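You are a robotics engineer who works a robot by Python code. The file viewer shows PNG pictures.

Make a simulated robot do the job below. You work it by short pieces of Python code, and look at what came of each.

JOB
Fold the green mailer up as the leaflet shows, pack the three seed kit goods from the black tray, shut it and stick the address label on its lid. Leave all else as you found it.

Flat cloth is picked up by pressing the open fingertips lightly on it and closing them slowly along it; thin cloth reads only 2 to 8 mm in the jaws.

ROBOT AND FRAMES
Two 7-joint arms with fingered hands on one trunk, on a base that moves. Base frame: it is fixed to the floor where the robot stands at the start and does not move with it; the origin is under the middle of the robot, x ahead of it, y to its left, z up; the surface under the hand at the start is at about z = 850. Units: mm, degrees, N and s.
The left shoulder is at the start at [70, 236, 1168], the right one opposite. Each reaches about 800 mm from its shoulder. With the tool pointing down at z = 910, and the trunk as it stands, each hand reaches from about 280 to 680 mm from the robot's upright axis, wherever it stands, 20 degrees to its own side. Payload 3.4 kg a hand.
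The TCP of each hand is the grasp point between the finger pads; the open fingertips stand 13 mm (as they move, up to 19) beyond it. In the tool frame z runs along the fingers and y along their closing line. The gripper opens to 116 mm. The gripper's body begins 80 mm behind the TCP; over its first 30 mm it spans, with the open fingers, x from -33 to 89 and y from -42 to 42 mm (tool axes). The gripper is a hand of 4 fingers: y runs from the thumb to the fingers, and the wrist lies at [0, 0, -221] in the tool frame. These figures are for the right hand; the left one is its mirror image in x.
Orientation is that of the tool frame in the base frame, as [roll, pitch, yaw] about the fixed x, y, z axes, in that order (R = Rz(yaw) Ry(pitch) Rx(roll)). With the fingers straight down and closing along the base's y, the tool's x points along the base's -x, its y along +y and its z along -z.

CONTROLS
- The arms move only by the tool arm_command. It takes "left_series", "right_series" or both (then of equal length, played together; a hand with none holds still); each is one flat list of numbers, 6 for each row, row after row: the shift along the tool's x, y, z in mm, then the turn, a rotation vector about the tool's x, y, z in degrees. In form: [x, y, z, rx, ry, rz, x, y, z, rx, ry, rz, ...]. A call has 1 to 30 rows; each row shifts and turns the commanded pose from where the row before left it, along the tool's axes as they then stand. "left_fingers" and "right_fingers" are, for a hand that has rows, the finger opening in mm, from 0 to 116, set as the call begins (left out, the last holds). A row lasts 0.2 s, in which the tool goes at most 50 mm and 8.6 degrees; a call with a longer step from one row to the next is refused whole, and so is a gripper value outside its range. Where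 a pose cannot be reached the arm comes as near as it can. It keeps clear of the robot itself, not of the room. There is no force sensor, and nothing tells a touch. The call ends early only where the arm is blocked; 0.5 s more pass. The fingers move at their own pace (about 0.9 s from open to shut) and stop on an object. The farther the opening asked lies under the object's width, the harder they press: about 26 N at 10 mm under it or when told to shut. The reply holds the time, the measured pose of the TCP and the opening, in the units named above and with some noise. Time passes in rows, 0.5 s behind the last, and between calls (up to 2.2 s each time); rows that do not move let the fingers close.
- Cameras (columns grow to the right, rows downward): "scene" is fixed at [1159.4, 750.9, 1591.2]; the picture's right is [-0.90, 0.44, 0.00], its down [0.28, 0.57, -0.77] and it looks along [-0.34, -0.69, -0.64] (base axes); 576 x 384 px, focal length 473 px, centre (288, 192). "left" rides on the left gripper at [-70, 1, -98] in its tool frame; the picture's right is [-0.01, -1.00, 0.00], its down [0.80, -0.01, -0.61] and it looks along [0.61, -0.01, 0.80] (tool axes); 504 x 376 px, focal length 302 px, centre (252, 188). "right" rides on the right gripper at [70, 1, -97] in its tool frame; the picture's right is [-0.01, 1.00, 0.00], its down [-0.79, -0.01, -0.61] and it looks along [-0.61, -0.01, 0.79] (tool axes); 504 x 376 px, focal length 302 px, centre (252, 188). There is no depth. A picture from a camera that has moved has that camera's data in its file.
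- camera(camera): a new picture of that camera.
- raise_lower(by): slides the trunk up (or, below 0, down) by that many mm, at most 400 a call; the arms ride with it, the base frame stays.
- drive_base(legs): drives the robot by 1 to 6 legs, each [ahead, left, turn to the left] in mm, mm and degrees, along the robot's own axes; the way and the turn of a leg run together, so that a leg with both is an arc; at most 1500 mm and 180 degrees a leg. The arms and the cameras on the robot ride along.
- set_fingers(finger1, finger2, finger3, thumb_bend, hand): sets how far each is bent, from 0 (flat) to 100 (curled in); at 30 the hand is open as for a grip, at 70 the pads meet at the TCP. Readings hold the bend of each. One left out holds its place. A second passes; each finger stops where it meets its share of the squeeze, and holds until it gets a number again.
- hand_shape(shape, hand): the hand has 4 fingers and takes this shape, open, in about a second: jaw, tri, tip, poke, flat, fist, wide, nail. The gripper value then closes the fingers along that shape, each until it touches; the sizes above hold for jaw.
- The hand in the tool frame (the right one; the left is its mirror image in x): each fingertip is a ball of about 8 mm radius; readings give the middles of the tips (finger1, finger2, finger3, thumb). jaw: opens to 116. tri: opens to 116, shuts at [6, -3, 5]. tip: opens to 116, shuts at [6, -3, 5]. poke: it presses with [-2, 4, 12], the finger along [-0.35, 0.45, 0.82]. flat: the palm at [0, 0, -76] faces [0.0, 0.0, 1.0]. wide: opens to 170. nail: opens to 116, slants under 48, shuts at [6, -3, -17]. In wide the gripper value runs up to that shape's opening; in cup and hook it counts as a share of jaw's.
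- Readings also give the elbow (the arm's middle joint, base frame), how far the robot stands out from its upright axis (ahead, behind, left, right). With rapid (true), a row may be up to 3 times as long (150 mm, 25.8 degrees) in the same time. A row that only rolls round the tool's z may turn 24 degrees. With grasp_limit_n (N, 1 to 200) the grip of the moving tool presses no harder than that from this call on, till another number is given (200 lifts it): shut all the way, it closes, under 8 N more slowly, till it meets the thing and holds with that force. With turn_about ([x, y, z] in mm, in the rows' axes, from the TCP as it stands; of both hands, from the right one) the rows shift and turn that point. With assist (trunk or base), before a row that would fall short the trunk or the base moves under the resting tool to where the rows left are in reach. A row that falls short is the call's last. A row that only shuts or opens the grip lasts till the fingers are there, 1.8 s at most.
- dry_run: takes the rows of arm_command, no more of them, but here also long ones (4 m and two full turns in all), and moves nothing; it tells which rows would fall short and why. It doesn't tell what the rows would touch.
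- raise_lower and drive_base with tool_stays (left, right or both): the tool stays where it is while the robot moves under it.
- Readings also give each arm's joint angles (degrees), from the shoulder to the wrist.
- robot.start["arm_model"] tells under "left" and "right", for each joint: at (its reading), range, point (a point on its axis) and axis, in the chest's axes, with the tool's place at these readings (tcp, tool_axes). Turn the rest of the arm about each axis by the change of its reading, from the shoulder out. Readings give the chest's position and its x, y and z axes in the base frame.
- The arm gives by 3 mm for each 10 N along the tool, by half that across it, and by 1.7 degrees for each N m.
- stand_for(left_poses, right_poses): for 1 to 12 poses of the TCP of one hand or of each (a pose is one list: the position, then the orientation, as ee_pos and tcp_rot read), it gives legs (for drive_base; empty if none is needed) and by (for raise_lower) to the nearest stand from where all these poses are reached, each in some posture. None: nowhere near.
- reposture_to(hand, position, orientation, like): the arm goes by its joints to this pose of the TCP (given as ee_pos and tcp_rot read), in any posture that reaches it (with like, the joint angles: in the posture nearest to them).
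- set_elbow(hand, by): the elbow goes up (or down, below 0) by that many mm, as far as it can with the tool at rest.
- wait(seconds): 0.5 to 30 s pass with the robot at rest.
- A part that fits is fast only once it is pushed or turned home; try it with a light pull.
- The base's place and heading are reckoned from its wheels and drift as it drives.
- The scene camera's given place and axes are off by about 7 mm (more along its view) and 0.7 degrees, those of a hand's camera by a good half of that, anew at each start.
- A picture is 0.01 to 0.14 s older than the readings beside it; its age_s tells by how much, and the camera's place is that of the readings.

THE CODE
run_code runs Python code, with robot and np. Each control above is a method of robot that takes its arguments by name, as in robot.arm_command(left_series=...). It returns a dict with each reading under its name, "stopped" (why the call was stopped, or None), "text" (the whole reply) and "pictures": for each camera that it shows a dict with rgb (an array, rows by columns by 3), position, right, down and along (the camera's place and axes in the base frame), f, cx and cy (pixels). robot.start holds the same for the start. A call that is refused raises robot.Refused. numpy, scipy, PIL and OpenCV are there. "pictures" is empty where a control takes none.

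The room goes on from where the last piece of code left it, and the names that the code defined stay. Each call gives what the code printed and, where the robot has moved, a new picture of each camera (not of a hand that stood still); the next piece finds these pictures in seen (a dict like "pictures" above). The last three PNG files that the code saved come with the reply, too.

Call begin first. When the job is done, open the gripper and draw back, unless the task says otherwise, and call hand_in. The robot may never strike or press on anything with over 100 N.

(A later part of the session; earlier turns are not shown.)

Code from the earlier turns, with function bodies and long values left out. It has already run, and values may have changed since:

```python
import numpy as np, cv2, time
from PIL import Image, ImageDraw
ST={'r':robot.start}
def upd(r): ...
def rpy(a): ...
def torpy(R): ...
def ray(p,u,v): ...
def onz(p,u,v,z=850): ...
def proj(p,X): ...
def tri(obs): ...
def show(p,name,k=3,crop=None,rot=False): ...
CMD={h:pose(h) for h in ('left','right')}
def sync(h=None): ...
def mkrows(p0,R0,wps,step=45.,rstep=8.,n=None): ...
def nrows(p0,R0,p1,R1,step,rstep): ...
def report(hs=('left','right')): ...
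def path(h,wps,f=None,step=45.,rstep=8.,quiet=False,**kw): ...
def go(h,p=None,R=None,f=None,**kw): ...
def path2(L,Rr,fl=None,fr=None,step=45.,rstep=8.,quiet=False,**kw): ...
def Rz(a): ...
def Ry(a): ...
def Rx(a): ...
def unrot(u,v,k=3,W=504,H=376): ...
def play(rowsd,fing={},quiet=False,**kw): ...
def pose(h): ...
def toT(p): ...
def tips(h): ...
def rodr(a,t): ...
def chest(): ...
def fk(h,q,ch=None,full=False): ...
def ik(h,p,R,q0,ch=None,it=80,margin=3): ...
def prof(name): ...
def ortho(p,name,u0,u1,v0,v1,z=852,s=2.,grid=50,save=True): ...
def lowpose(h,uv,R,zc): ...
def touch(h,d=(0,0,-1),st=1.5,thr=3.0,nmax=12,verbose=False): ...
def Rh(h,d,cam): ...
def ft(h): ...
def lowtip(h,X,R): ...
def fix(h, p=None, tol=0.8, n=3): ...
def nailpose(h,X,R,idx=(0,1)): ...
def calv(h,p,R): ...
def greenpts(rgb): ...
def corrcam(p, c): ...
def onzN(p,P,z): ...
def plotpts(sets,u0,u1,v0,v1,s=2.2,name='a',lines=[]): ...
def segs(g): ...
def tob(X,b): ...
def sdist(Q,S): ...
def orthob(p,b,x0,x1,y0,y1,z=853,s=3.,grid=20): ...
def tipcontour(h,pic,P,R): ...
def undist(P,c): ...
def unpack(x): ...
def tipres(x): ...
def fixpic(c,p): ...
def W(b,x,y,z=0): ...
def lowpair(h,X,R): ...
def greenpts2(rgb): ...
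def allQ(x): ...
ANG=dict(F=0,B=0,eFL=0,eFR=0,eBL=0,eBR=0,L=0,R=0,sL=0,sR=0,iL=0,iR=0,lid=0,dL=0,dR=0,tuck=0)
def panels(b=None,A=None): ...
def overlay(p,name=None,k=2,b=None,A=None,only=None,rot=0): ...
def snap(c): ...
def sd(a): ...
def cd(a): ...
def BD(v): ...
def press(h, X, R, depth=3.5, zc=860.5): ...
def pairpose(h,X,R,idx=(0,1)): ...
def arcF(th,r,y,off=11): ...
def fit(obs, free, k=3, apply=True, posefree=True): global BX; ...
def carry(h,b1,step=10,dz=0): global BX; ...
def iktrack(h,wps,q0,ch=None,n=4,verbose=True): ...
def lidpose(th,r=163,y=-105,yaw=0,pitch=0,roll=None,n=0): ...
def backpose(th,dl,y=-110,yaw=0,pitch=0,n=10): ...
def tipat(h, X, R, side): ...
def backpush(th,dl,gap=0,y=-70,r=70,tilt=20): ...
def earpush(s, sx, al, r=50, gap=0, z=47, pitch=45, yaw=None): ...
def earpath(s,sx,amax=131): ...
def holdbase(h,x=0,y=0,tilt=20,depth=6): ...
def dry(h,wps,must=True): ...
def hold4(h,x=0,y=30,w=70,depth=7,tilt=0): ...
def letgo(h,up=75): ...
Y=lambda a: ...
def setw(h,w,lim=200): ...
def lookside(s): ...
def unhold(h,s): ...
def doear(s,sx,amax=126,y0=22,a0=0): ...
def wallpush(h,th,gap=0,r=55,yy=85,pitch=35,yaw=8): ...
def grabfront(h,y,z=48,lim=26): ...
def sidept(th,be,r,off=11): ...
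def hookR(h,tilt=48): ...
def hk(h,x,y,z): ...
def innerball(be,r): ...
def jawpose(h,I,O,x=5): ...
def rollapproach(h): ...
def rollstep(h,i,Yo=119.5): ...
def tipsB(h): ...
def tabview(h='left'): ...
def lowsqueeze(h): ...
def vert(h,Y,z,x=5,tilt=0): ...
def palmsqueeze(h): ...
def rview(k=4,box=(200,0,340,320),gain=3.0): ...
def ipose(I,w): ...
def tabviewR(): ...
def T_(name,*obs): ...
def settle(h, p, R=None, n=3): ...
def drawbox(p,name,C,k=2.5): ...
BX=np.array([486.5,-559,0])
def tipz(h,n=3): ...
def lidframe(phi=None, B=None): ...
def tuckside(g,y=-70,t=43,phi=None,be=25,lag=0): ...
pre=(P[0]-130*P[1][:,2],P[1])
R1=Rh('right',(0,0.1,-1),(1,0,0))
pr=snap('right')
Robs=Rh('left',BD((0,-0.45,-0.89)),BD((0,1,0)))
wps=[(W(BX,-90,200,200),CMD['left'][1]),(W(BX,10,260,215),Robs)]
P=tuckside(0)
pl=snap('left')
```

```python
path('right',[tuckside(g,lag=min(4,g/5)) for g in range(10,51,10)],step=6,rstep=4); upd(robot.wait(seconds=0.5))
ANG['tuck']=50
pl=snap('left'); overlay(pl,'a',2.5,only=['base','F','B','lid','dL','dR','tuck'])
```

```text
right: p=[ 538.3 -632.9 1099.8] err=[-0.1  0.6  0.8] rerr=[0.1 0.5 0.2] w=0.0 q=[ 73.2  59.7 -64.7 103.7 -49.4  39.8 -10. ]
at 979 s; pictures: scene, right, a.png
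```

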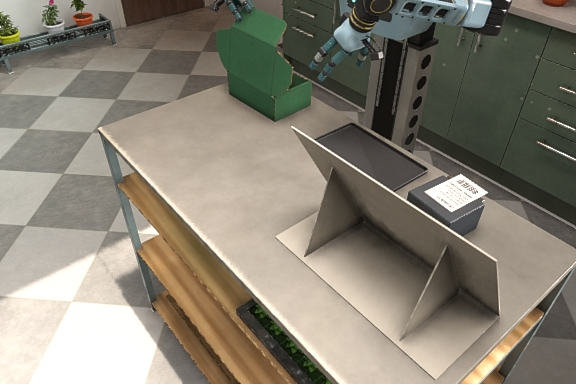

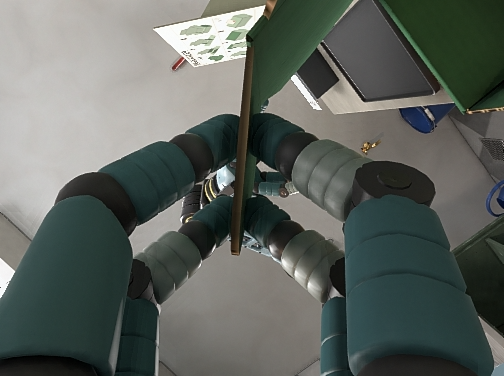

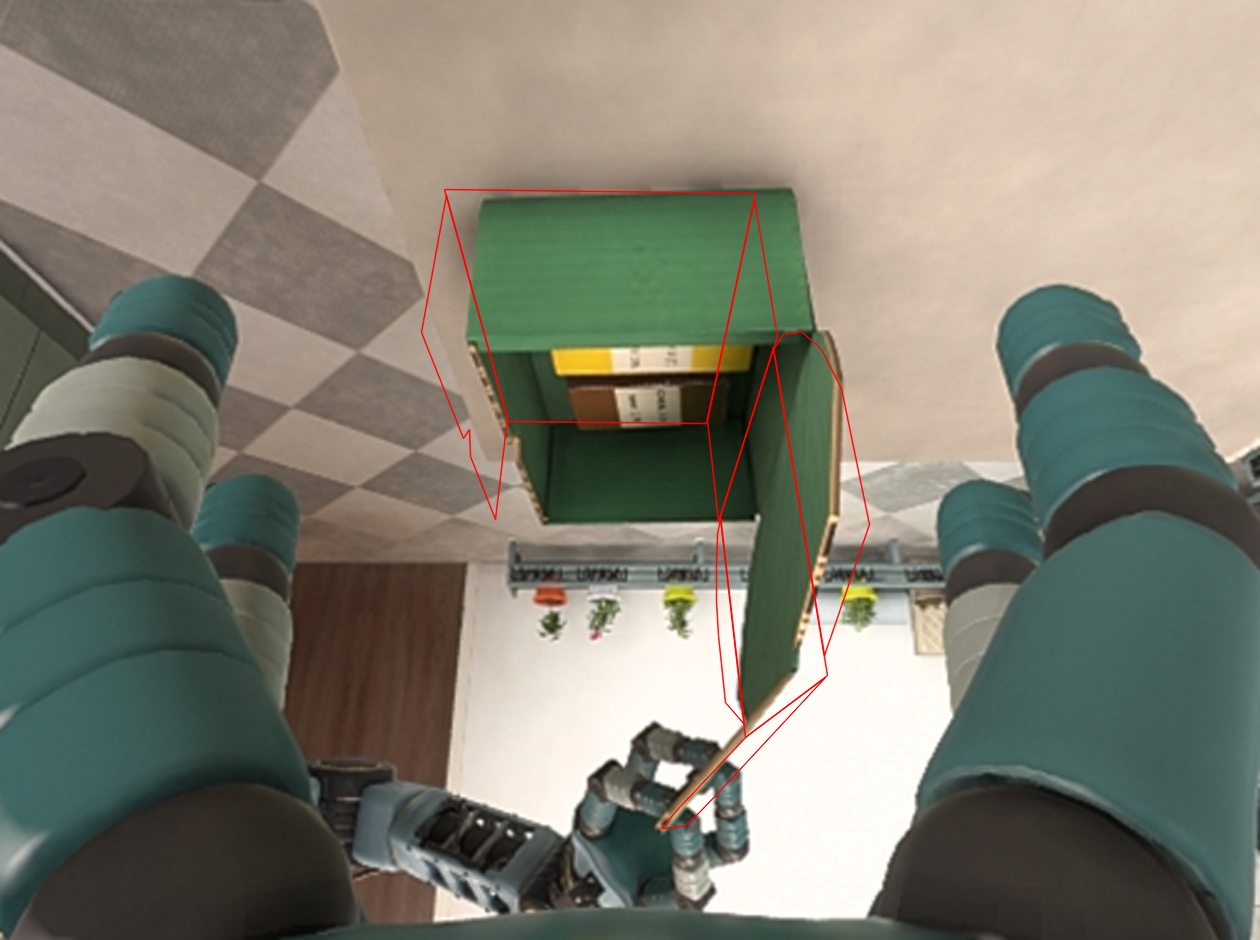

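```python
BX0=BX.copy()
obs=[(pl,'L',-73,110.5,481,200),(pl,'L',73,110.5,793,189),(pl,'F',-149,105.5,474,346),(pl,'F',-149,-105.5,546,521),(pl,'B',149,-105.5,757,517),(pl,'lid',288,97,797,668),(pl,'tuck',358,77,661,823),(pl,'dL',258,166,836,517)]
fit(obs,['B','lid','tuck'],k=2.5); overlay(pl,'a',2.5,only=['base','F','B','lid','dL','dR','tuck','L','sL'])
```

```text
pose [ 512.1 -559.6    4.1] {'B': 91.4, 'lid': 4.3, 'tuck': 40.6} res [1.1 2.3 3.2 0.9 1.2 2.3 1.7 1.1]
at 979 s; pictures: a.png
```

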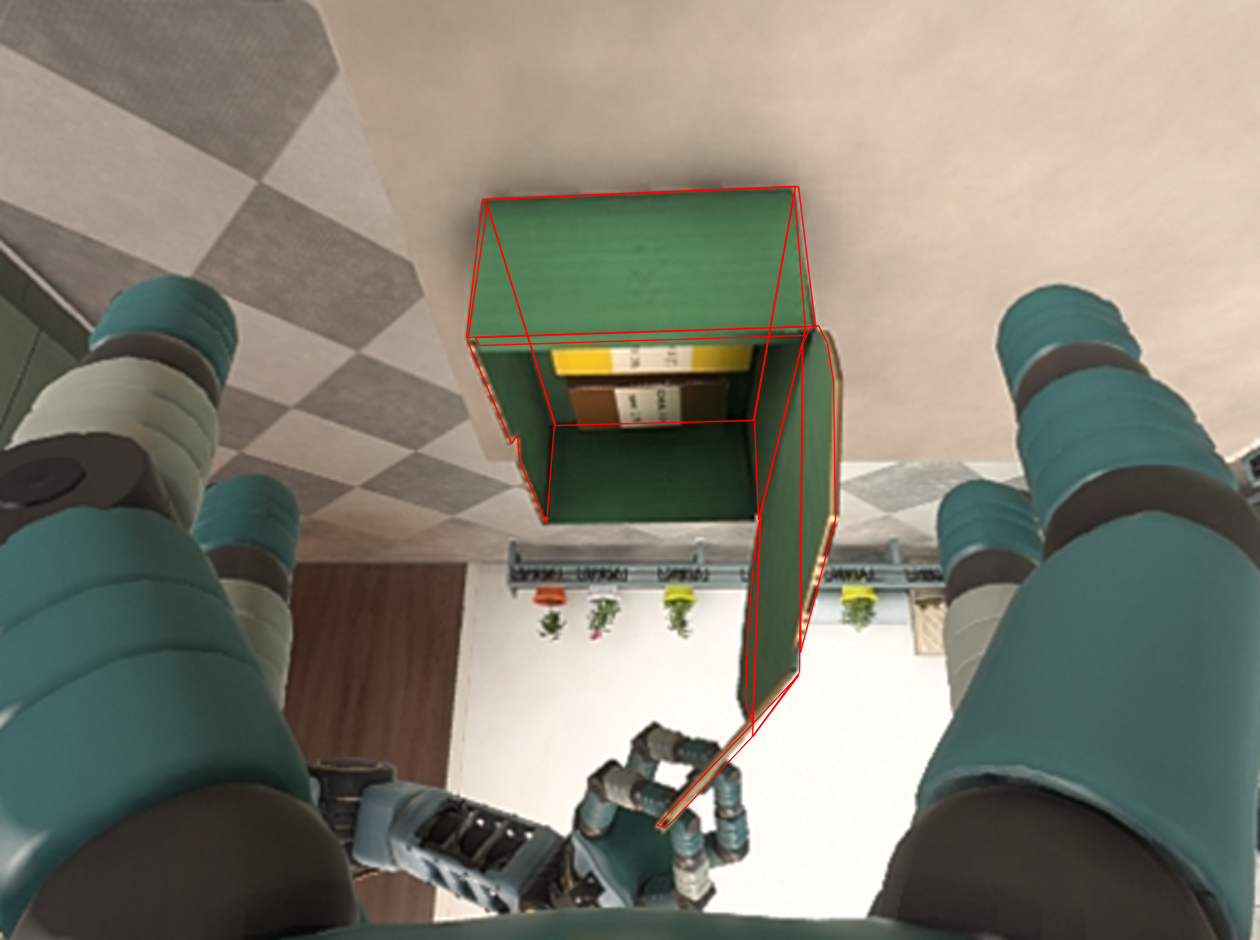

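```python
def sidehold(h,x=-12,z=48,tilt=20,back=0):
    s=1 if h=='left' else -1
    R=Rh(h,BD((sd(tilt),0,-cd(tilt))),BD((-1,0,0))); return W(BX,x,s*105.8,z)-R[:,2]*(5+back),R
setw('left',40)
P=sidehold('left',back=75)
wps=[(W(BX,-80,220,190),P[1]),P]; dry('left',wps+[sidehold('left')]); path('left',wps); upd(robot.wait(seconds=0.5))
pl=snap('left'); overlay(pl,'a',2.5,only=['base','F','B','lid','dL','dR','tuck','L','sL'])
```

```text
left: p=[ 463.4 -458.   972.1] err=[-1.8 -1.1 -1.1] rerr=[-0.1 -0.1  0.2] w=40.4 q=[ 100.7   37.6  -92.7  116.1 -100.8   87.   172.9]
at 985 s; pictures: scene, left, a.png
```

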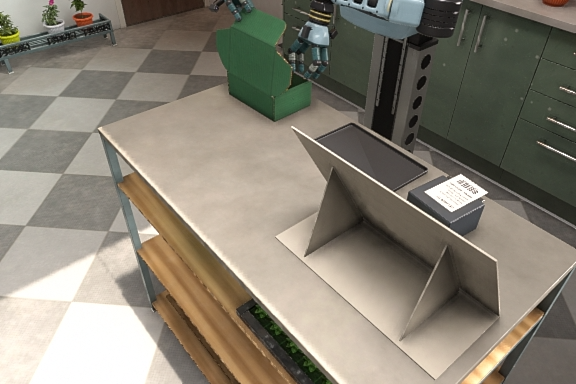

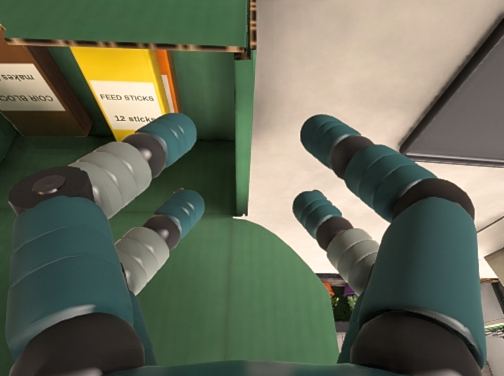

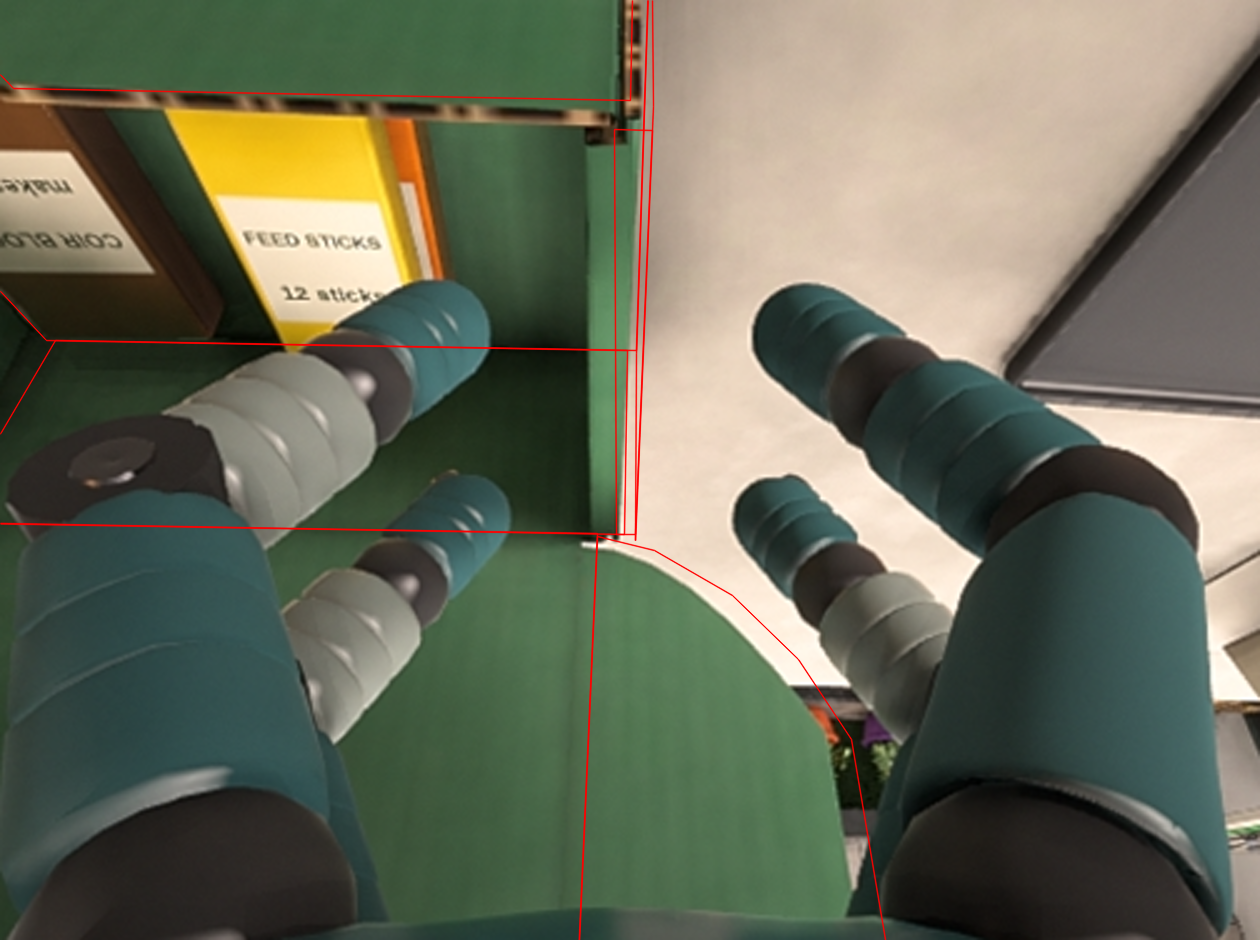

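```python
BX[:2]+=BD((1,-4,0))[:2]
go('left',*sidehold('left'),step=12); go('left',f=0,grasp_limit_n=12,quiet=True); upd(robot.wait(seconds=1)); print(ST['r']['left_gripper_width'],tipsB('left'))
carry('left',[487,-561,0],step=4)
upd(robot.wait(seconds=0.5)); ANG.update(B=87,lid=0,tuck=52)
pl=snap('left'); overlay(pl,'a',2,only=['base','F','B','lid','dL','dR','tuck','L','sL']); ps=snap('scene'); im=overlay(ps,None,5,only=['base','F','B','lid','dL','dR','tuck','L']); Image.fromarray(im[:700,950:1750]).save('b.png')
```

```text
left: p=[ 492.6 -459.8  902.1] err=[ 0.5 -0.8 -0.6] rerr=[-0.3 -0.2 -0. ] w=40.4 q=[  93.    35.1  -97.8  109.8 -109.9   79.5  171.4]
8.3 [[-30.1  95.2  41.8]
 [  6.2  94.5  55.6]
 [  6.3 114.1  54.9]
 [-29.2 114.8  42.1]]
 left: p=[ 473.9 -458.1  903.3] err=[ 0.6 -2.9  0.6] rerr=[-0.6 -0.2  0.4] w=8.0 q=[  93.1   38.1  -97.6  115.  -110.4   79.1  170. ]
at 992 s; pictures: scene, left, a.png, b.png
```

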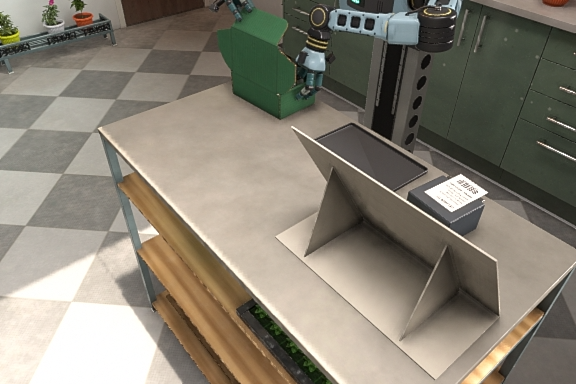

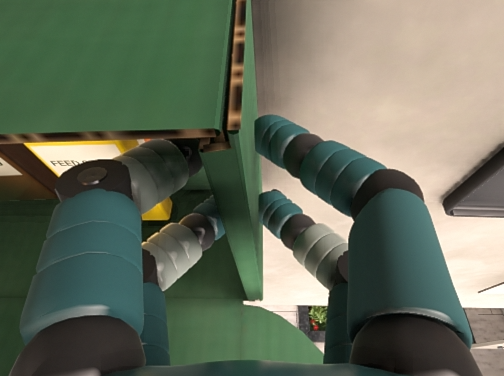

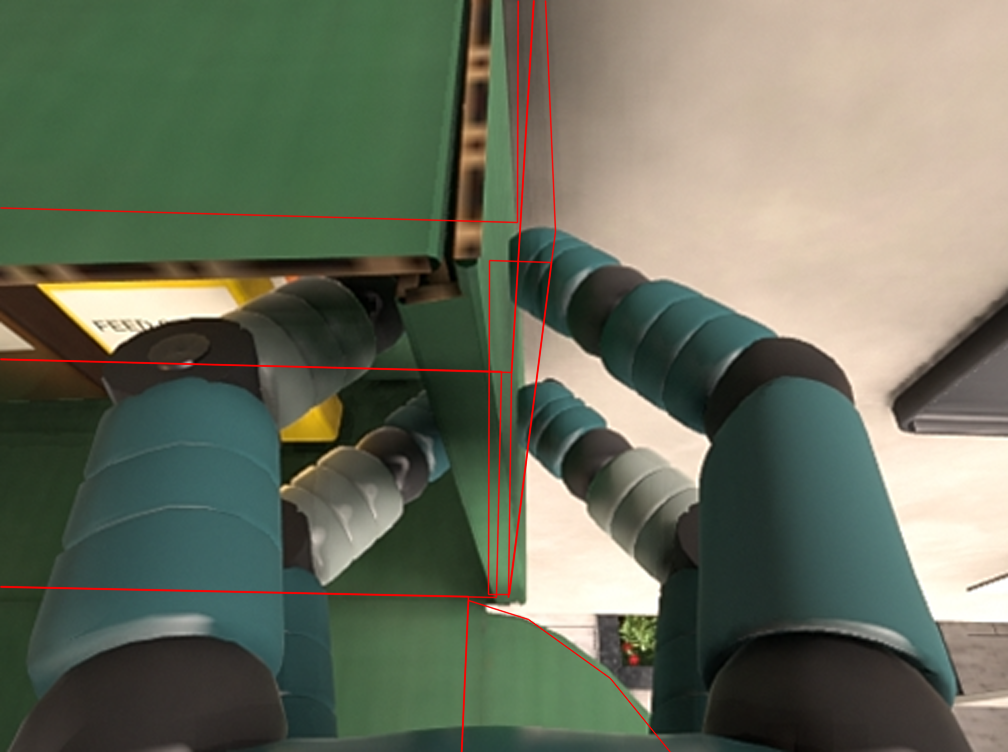

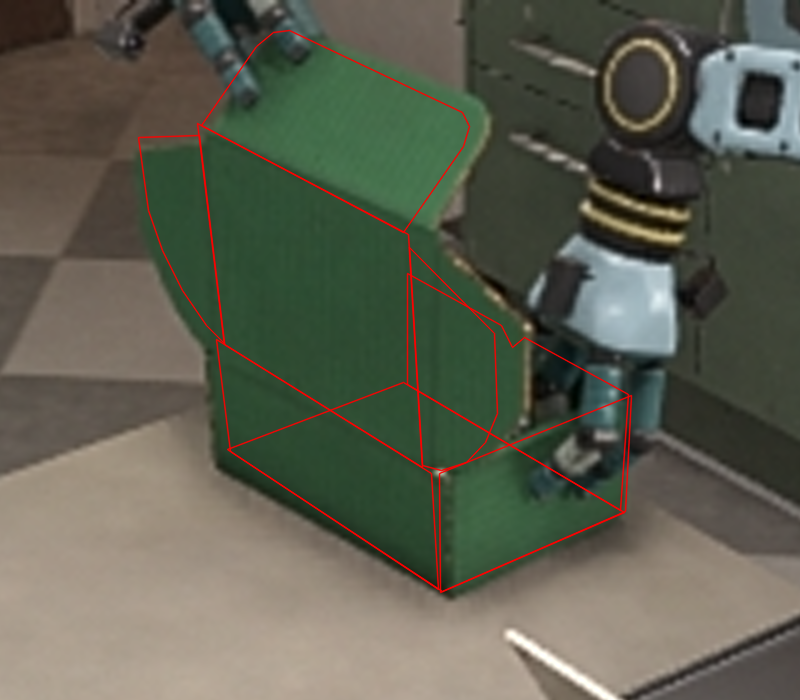

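```python
go('left',CMD['left'][0],Rz(-8)@CMD['left'][1],rstep=2,grasp_limit_n=18,quiet=True)
ANG.update(B=86.5,lid=0)
path('right',[tuckside(g,lag=4) for g in range(60,81,10)],step=6,rstep=4); upd(robot.wait(seconds=0.5))
ANG.update(tuck=80)
def sceneov(name,only=None,box=(950,0,1750,700)):
    ps=snap('scene'); im=overlay(ps,None,5,only=only or ['base','F','B','lid','dL','dR','tuck','L']); Image.fromarray(im[box[1]:box[3],box[0]:box[2]]).save(name+'.png'); return ps
pl=snap('left'); overlay(pl,'a',2,only=['base','F','B','lid','dL','dR','tuck','L','sL']); sceneov('b'); overlay(snap('right'),'c',2,only=['base','F','B','lid','dL','dR','tuck','R']);
```

```text
right: p=[ 528.2 -635.3 1079.6] err=[0.4 0.3 1.1] rerr=[-0.1  0.2  0. ] w=0.0 q=[ 50.7  61.9 -51.2 112.  -44.8  25.8 -50.7]
at 997 s; pictures: scene, right, left, a.png, b.png, c.png
```

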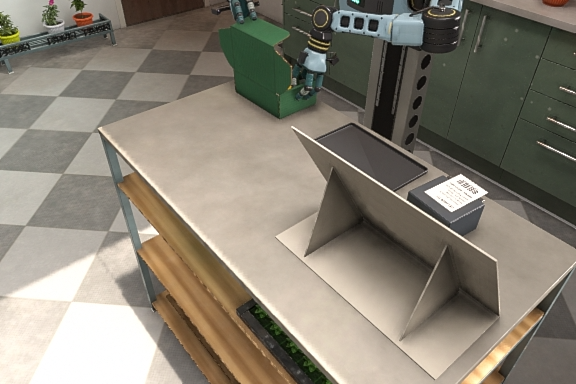

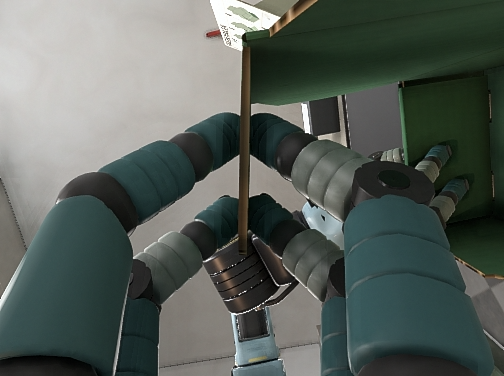

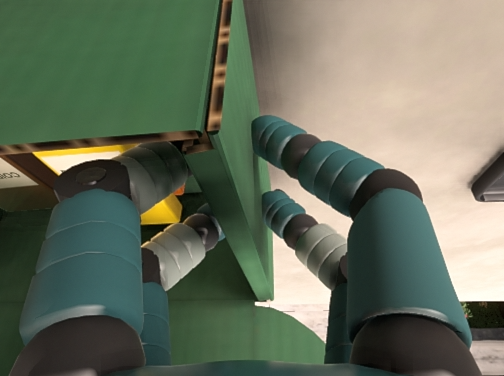

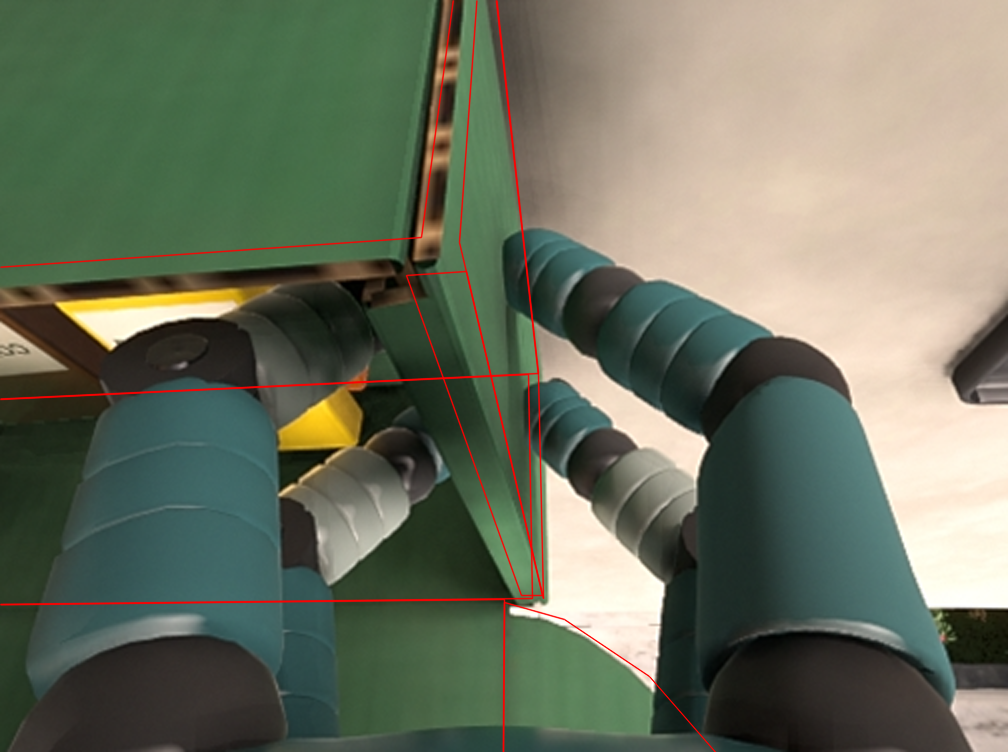

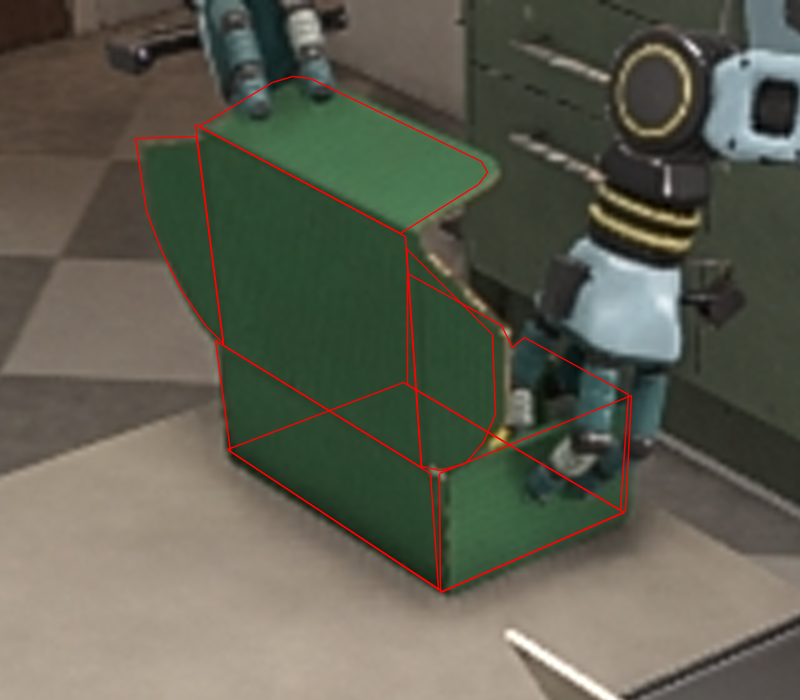

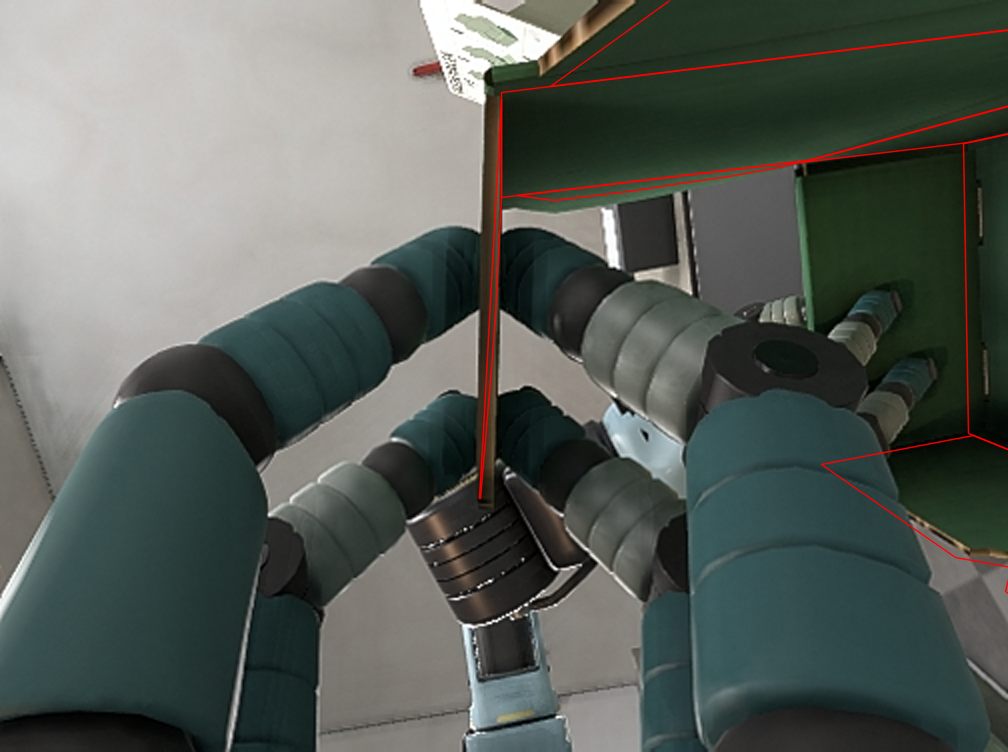

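```python
path('right',[tuckside(g,lag=4) for g in (90,99)],step=6,rstep=4); upd(robot.wait(seconds=1))
ANG.update(tuck=100); overlay(snap('right'),'a',2,only=['base','F','B','lid','dL','dR','tuck','R'])
path2([(CMD['left'][0],Rz(a_)@CMD['left'][1]) for a_ in (1.5,3,4.5,6)],[tuckside(g,lag=l_) for g,l_ in ((90,3),(80,2),(70,1),(62,0))],step=6,rstep=4)
setw('right',40); ANG.update(tuck=62)
overlay(snap('right'),'b',2,only=['base','F','B','lid','dL','dR','tuck','R']); sceneov('c');
```

```text
right: p=[ 526.9 -635.1 1064.1] err=[0.1 0.5 0.5] rerr=[ 0.3 -0.  -0.3] w=0.0 q=[ 33.5  55.1 -37.4 110.4 -38.8  27.  -82.8]
 left: p=[ 474.7 -456.3  902.6] err=[ 1.4 -1.1 -0.1] rerr=[-0.   0.  -0.1] w=8.1 q=[  94.1   38.6  -98.3  115.2 -109.4   78.3  167.2]
 right: p=[ 532.  -635.3 1092.1] err=[-1.3  0.2  0.4] rerr=[-0.1 -0.2 -0.3] w=0.0 q=[ 69.1  62.6 -63.8 108.4 -49.1  33.5 -19.3]
at 1004 s; pictures: scene, right, left, a.png, b.png, c.png
```

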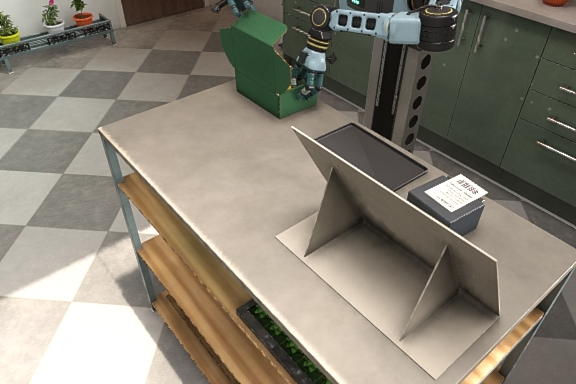

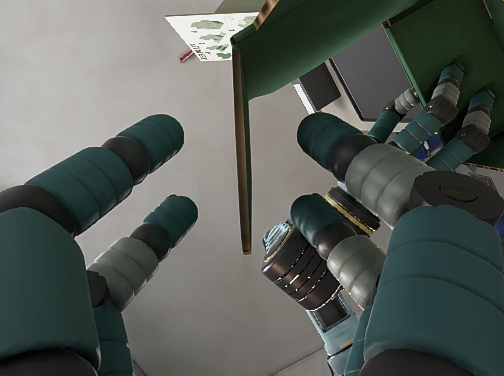

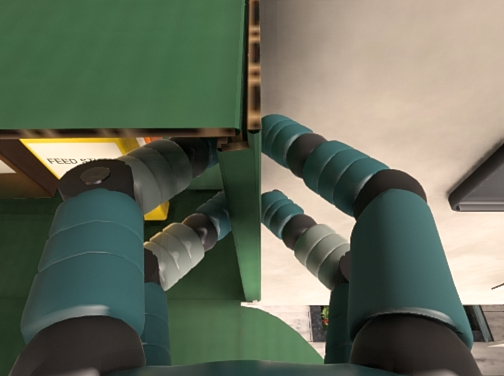

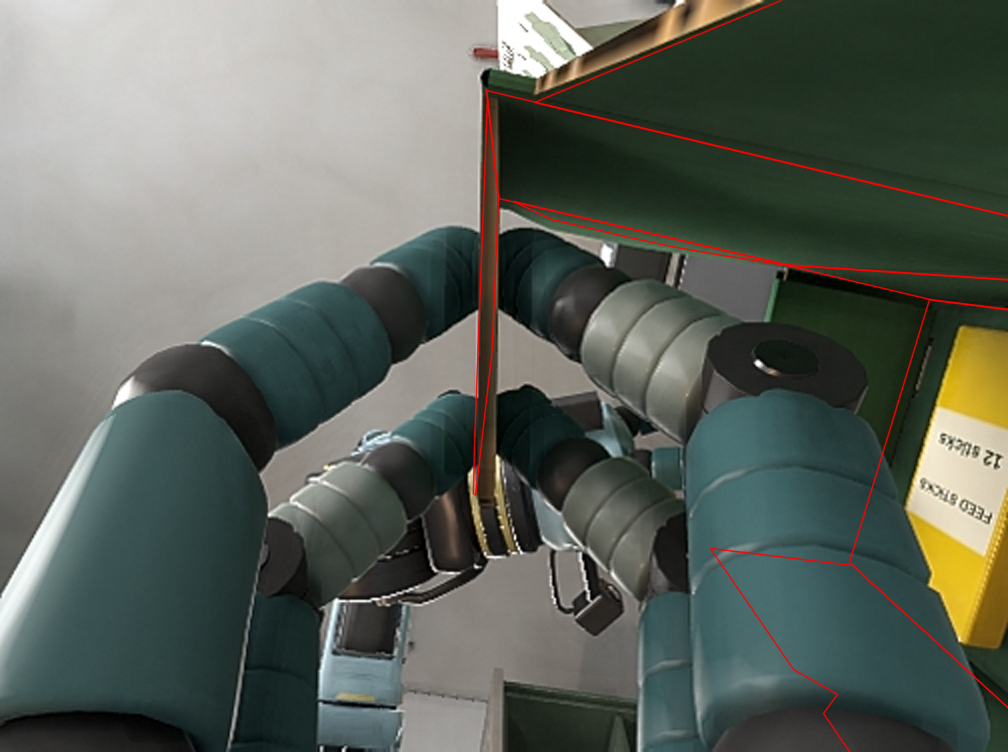

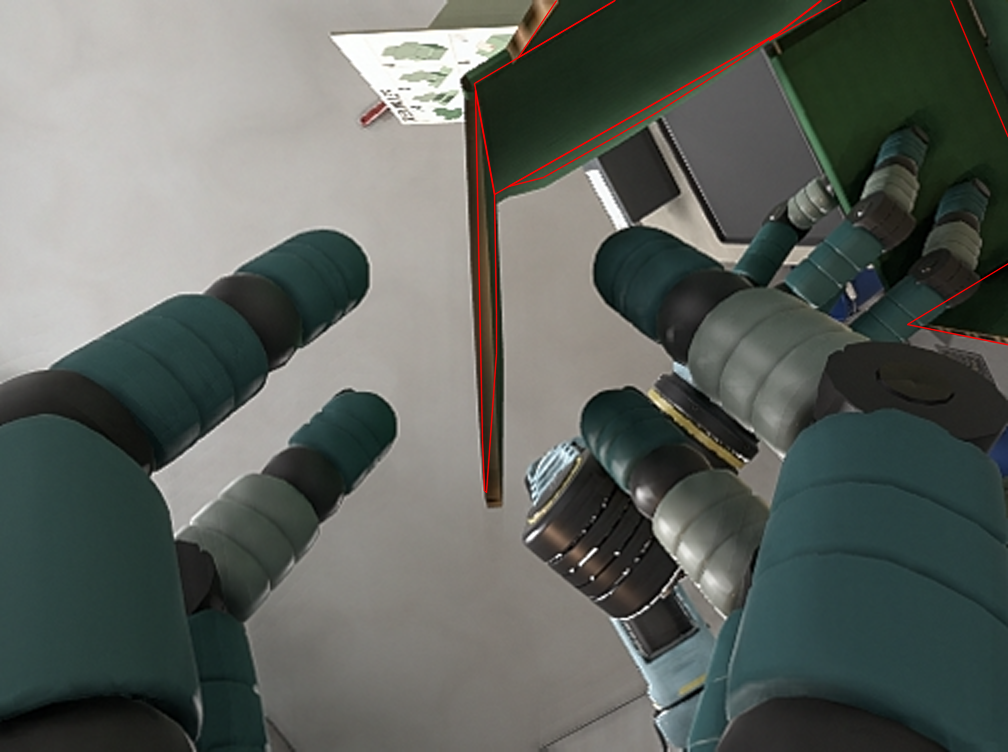

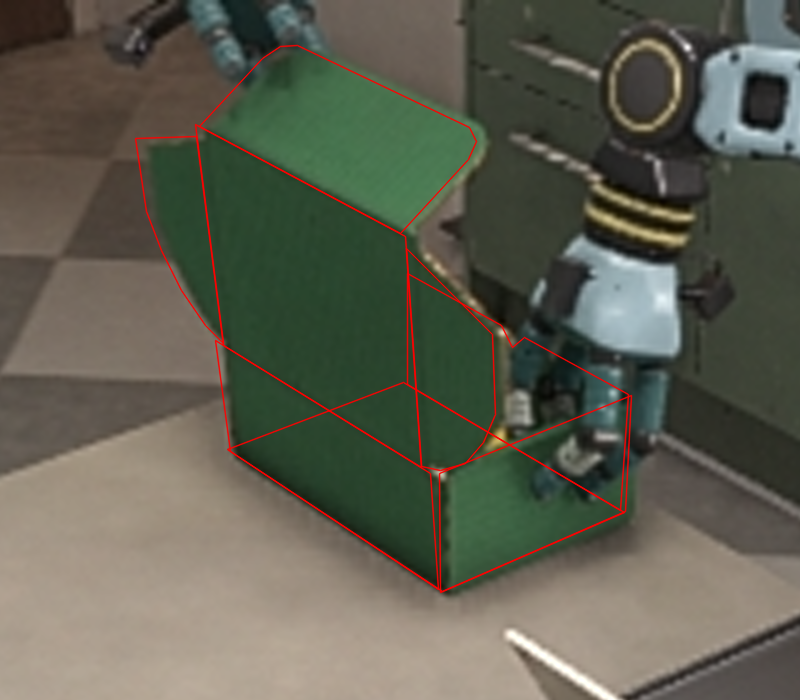

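```python
go('right',CMD['right'][0]-130*CMD['right'][1][:,2],step=25,quiet=True)
setw('left',34); go('left',CMD['left'][0]-80*CMD['left'][1][:,2],step=20,quiet=True)
def dustpose(h,g,phi=None,B=None,back=0,al=45,s0=92,d0=42,lag=0):
    s=1 if h=='left' else -1
    H,es,ed=lidframe(phi,B); ey=np.array([0,s,0.]); e=ey*cd(g)+ed*sd(g); e2=ey*cd(g+lag)+ed*sd(g+lag)
    R=Rh(h,BD(-(e2*cd(al)+es*sd(al))),BD(es)); X=H+s0*es+97*ey+d0*e
    return W(BX,*X)-R[:,2]*(5+back),R
for hh in ('left','right'):
    s=1 if hh=='left' else -1
    P=dustpose(hh,0,back=90); mid=(W(BX,-10,s*250,240),Rh(hh,BD((0.3,-s*0.4,-1)),BD((-1,-s*0.3,0))))
    print(hh,P[0],dry(hh,[mid,P,dustpose(hh,0),dustpose(hh,45),dustpose(hh,95),dustpose(hh,95,70,90),dustpose(hh,95,52,90),dustpose(hh,95,52,90,back=60)],must=False))
print(ST['r']['left_joint angles'],ST['r']['right_joint angles'])
```

```text
left hand would fall short: row 2, 3, 4, 5, 6, 7, 8 (row 2: joint 3, 7 at its end (1 is at the shoulder); short by 14.0 mm and 11.0 degrees; another posture of the arm reaches the last pose; with assist the robot looks for a place from which the rows are in reach)
left [ 572.9 -354.8 1088.2] False
right hand would fall short: row 2, 3, 4, 5, 6, 7, 8 (row 2: joint 3, 7 at its end (1 is at the shoulder); short by 11.0 mm and 10.0 degrees; the last pose is in reach with the trunk moved by 50.0 mm; with assist the robot looks for a place from which the rows are in reach)
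right [ 572.9 -767.2 1088.2] False
[100.5, 41.1, -91.0, 121.3, -99.9, 86.5, 168.3] [60.3, 83.9, -52.1, 111.2, -27.0, 46.6, -35.2]
at 1008 s; pictures: scene, right, left
```

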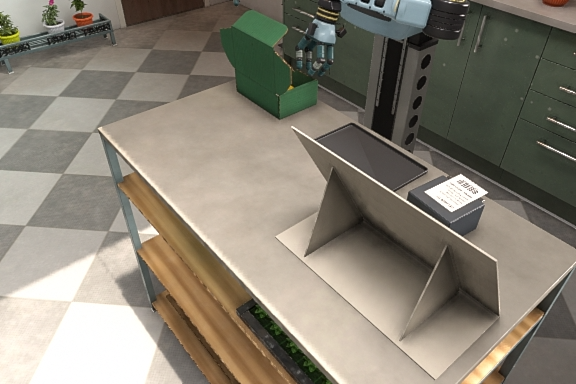

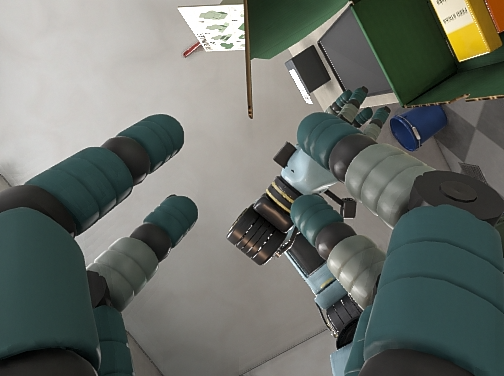

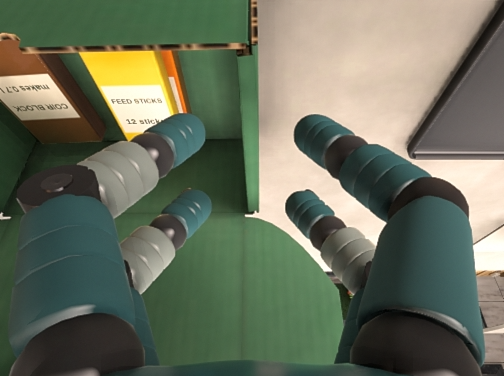

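```python
PATHS={}
for hh in ('left','right'):
    s=1 if hh=='left' else -1
    P=dustpose(hh,0,back=90)
    m=[(W(BX,-70,s*270,240),Rh(hh,BD((0.3,0,-1)),BD((0,s,0)))),(W(BX,-20,s*290,250),Rh(hh,BD((0.4,-s*0.2,-1)),BD((1,0,0)))),(W(BX,40,s*260,250),Rh(hh,BD((0.2,-s*0.5,-1)),BD((0.5,-s,0))))]
    PATHS[hh]=m+[P]
    print(hh,dry(hh,m+[P,dustpose(hh,0),dustpose(hh,45),dustpose(hh,95),dustpose(hh,95,70,90),dustpose(hh,95,52,90),dustpose(hh,95,52,90,back=60)],must=False))
print(pose('right')[0],tob(np.array([pose('right')[0]]),BX))
```

```text
left True
right hand would fall short: row 10 (row 10: joint 4, 6 at its end (1 is at the shoulder); short by 4.0 mm and 0.0 degrees; the last pose is in reach with the trunk moved by 50.0 mm; with assist the robot looks for a place from which the rows are in reach)
right False
[ 484.7 -748.8 1121.3] [[  -2.3 -187.8]]
at 1008 s; pictures: scene
```

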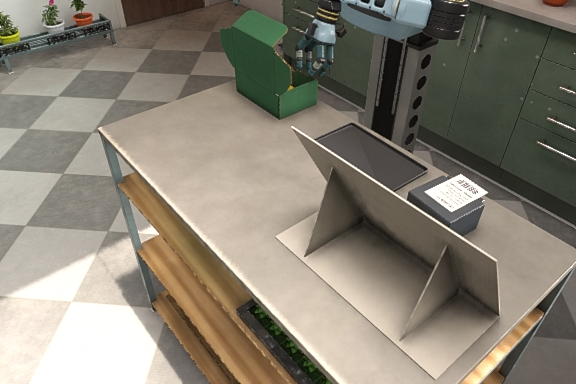

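```python
r=upd(robot.raise_lower(by=50)); sync()
for hh in ('left','right'):
    dry(hh,PATHS[hh]+[dustpose(hh,0),dustpose(hh,45),dustpose(hh,95),dustpose(hh,95,70,90),dustpose(hh,95,52,90),dustpose(hh,95,52,90,back=60)],must=False)
path('left',PATHS['left']); path('right',PATHS['right']); setw('left',116); setw('right',116)
pl=snap('left'); pr=snap('right'); ALL=['base','F','B','lid','dL','dR','tuck','sL','sR']
overlay(pl,'a',2.5,only=ALL); overlay(pr,'b',2.5,only=ALL); sceneov('c');
```

```text
left: p=[ 573.9 -352.5 1087.5] err=[ 0.9  2.3 -0.7] rerr=[ 0.1 -0.2 -0.3] w=34.8 q=[  91.4   42.7  -79.    57.5  -51.5   90.  -160.5]
 right: p=[ 573.2 -765.8 1089.3] err=[0.3 1.4 1.1] rerr=[-0.5 -0.4  0.1] w=40.3 q=[  77.    39.6  -49.4   57.9  -72.   100.  -156.4]
at 1029 s; pictures: scene, right, left, a.png, b.png, c.png
```

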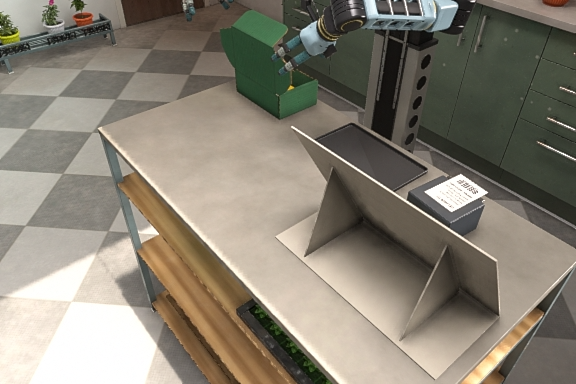

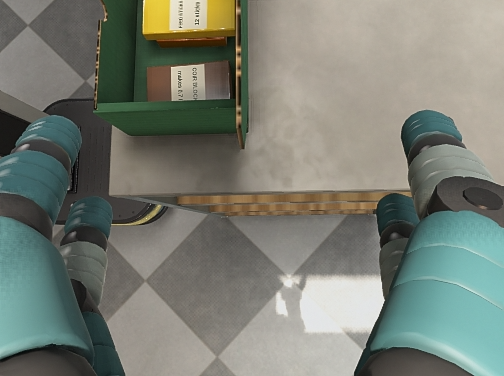

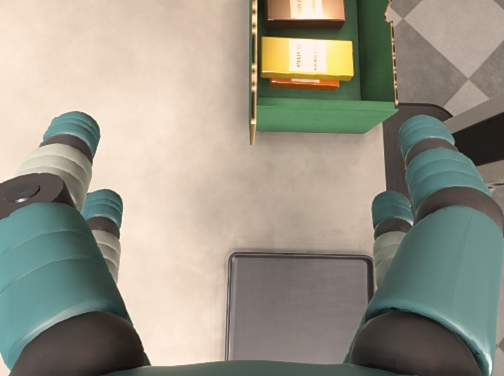

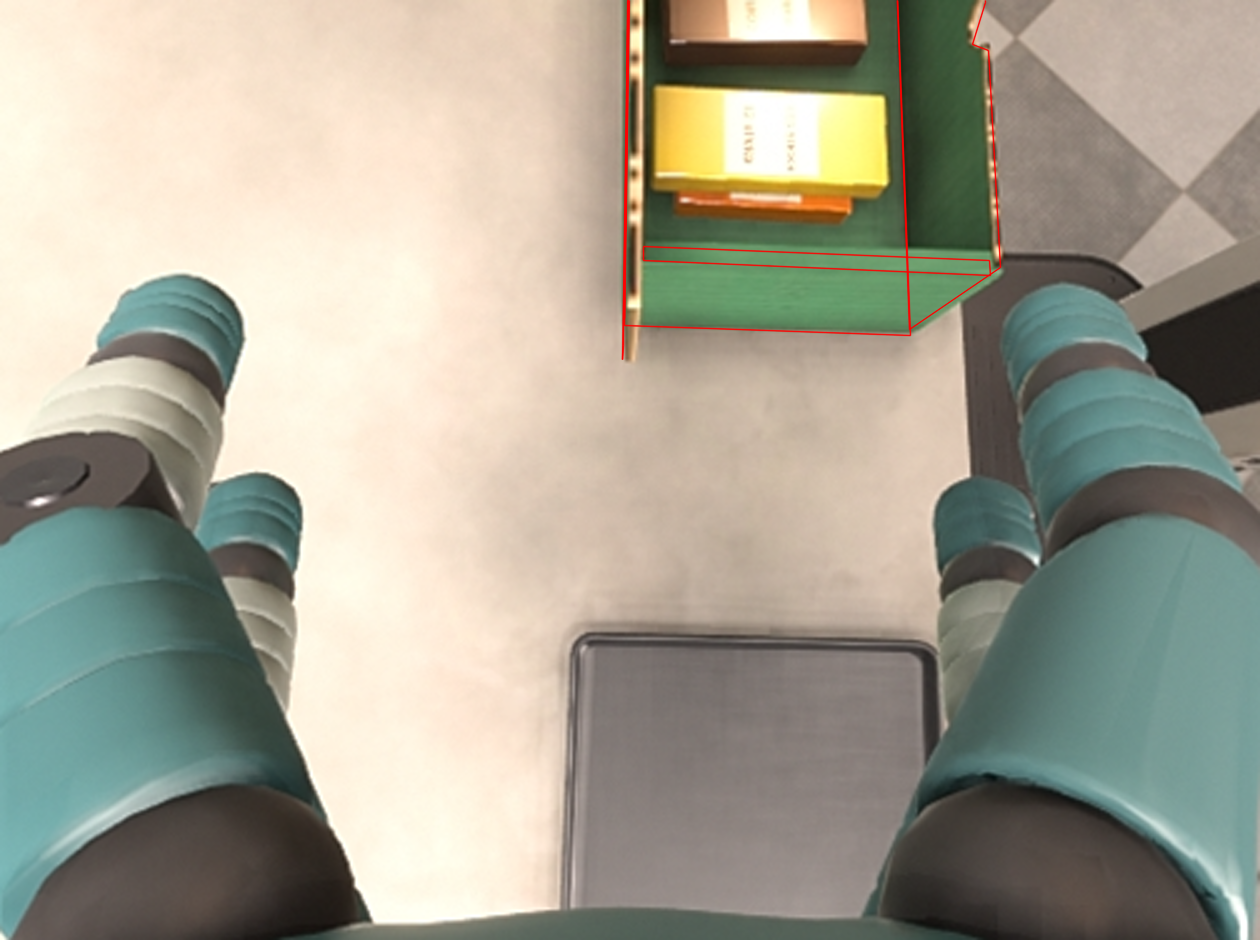

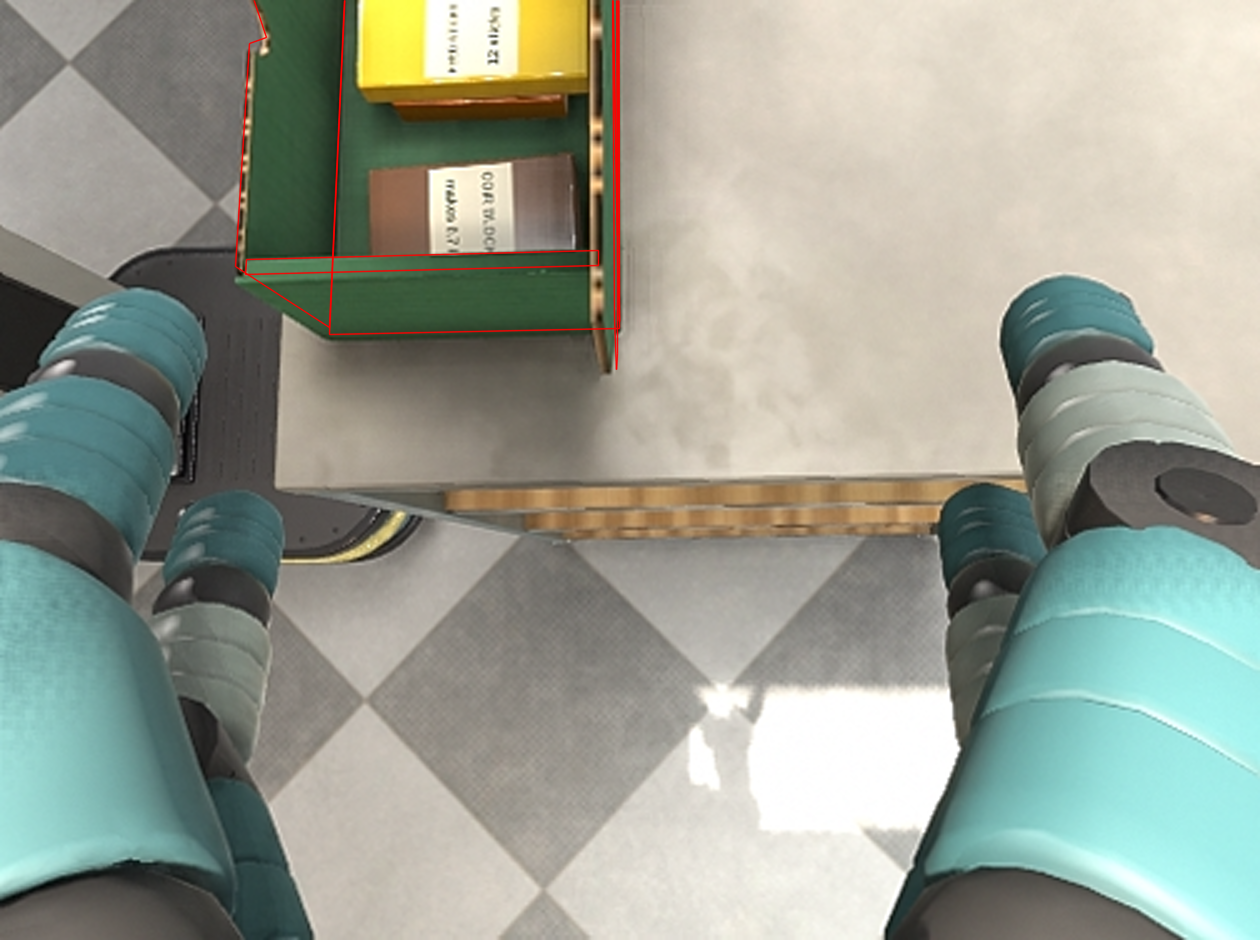

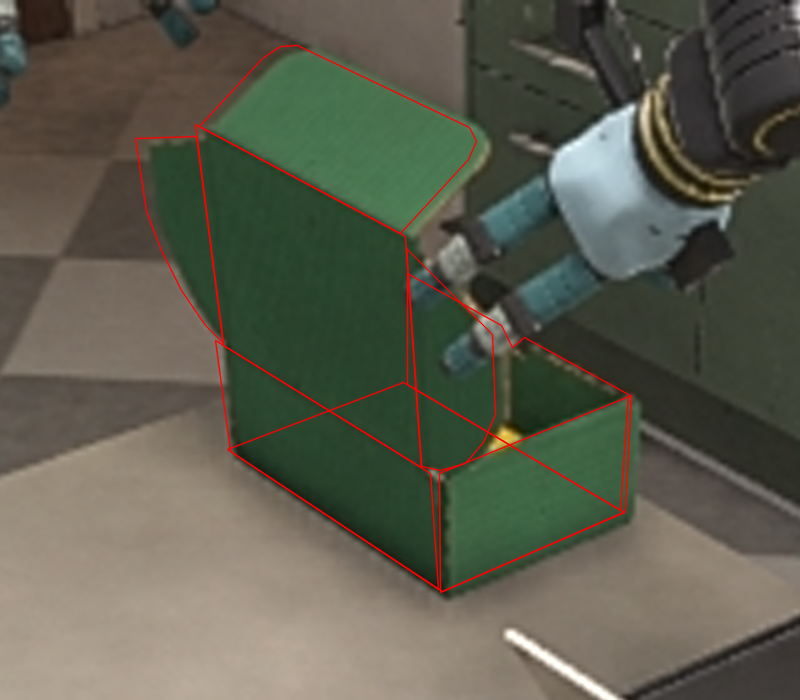

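```python
BX=np.array([487.,-561.7,-0.6]); ANG.update(B=87.6,lid=0,tuck=63)
setw('left',36); setw('right',36)
def both(f,**kw): return path2(*[[x for x in f(hh)] for hh in ('left','right')],**kw)
both(lambda hh:[dustpose(hh,0,back=80),dustpose(hh,0)],step=12)
print(tipsB('left'),tipsB('right'))
both(lambda hh:[CMD[hh]],fl=0,fr=0,grasp_limit_n=30,quiet=True); upd(robot.wait(seconds=1)); print(ST['r']['left_gripper_width'],ST['r']['right_gripper_width'])
print(tipsB('left'),tipsB('right'))
def look2(only=ALL,k=1.45):
    a=overlay(snap('left'),None,k,only=only); b=overlay(snap('right'),None,k,only=only); Image.fromarray(np.hstack([a,b])).save('a.png')
look2(); sceneov('c');
```

```text
left: p=[ 565.2 -418.7 1026.4] err=[-2.1  1.3  1.5] rerr=[-0.  -0.1  0.1] w=35.5 q=[  83.8   42.   -79.9   69.   -54.4   76.4 -157.3]
 right: p=[ 564.6 -702.3 1024.4] err=[ 0.3  2.8 -0.5] rerr=[-0.2 -0.3  0.4] w=37.2 q=[  66.9   39.4  -50.7   70.6  -73.9   87.4 -152.1]
[[103.  126.4 185.7]
 [102.  153.8 158.7]
 [ 49.1 153.6 160.4]
 [ 51.3 127.2 188.3]] [[ 105.1 -123.8  183.7]
 [ 105.1 -148.9  156.9]
 [  52.1 -150.5  158.4]
 [  52.8 -124.6  184.5]]
0.0 1.2
[[ 86.  127.  186.5]
 [ 84.7 152.9 158.2]
 [ 72.4 152.7 159.2]
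 [ 73.6 126.8 186.6]] [[  88.4 -124.6  184.5]
 [  86.8 -150.5  158.2]
 [  72.8 -150.   158.4]
 [  74.  -125.4  185.3]]
at 1039 s; pictures: scene, right, left, a.png, c.png
```

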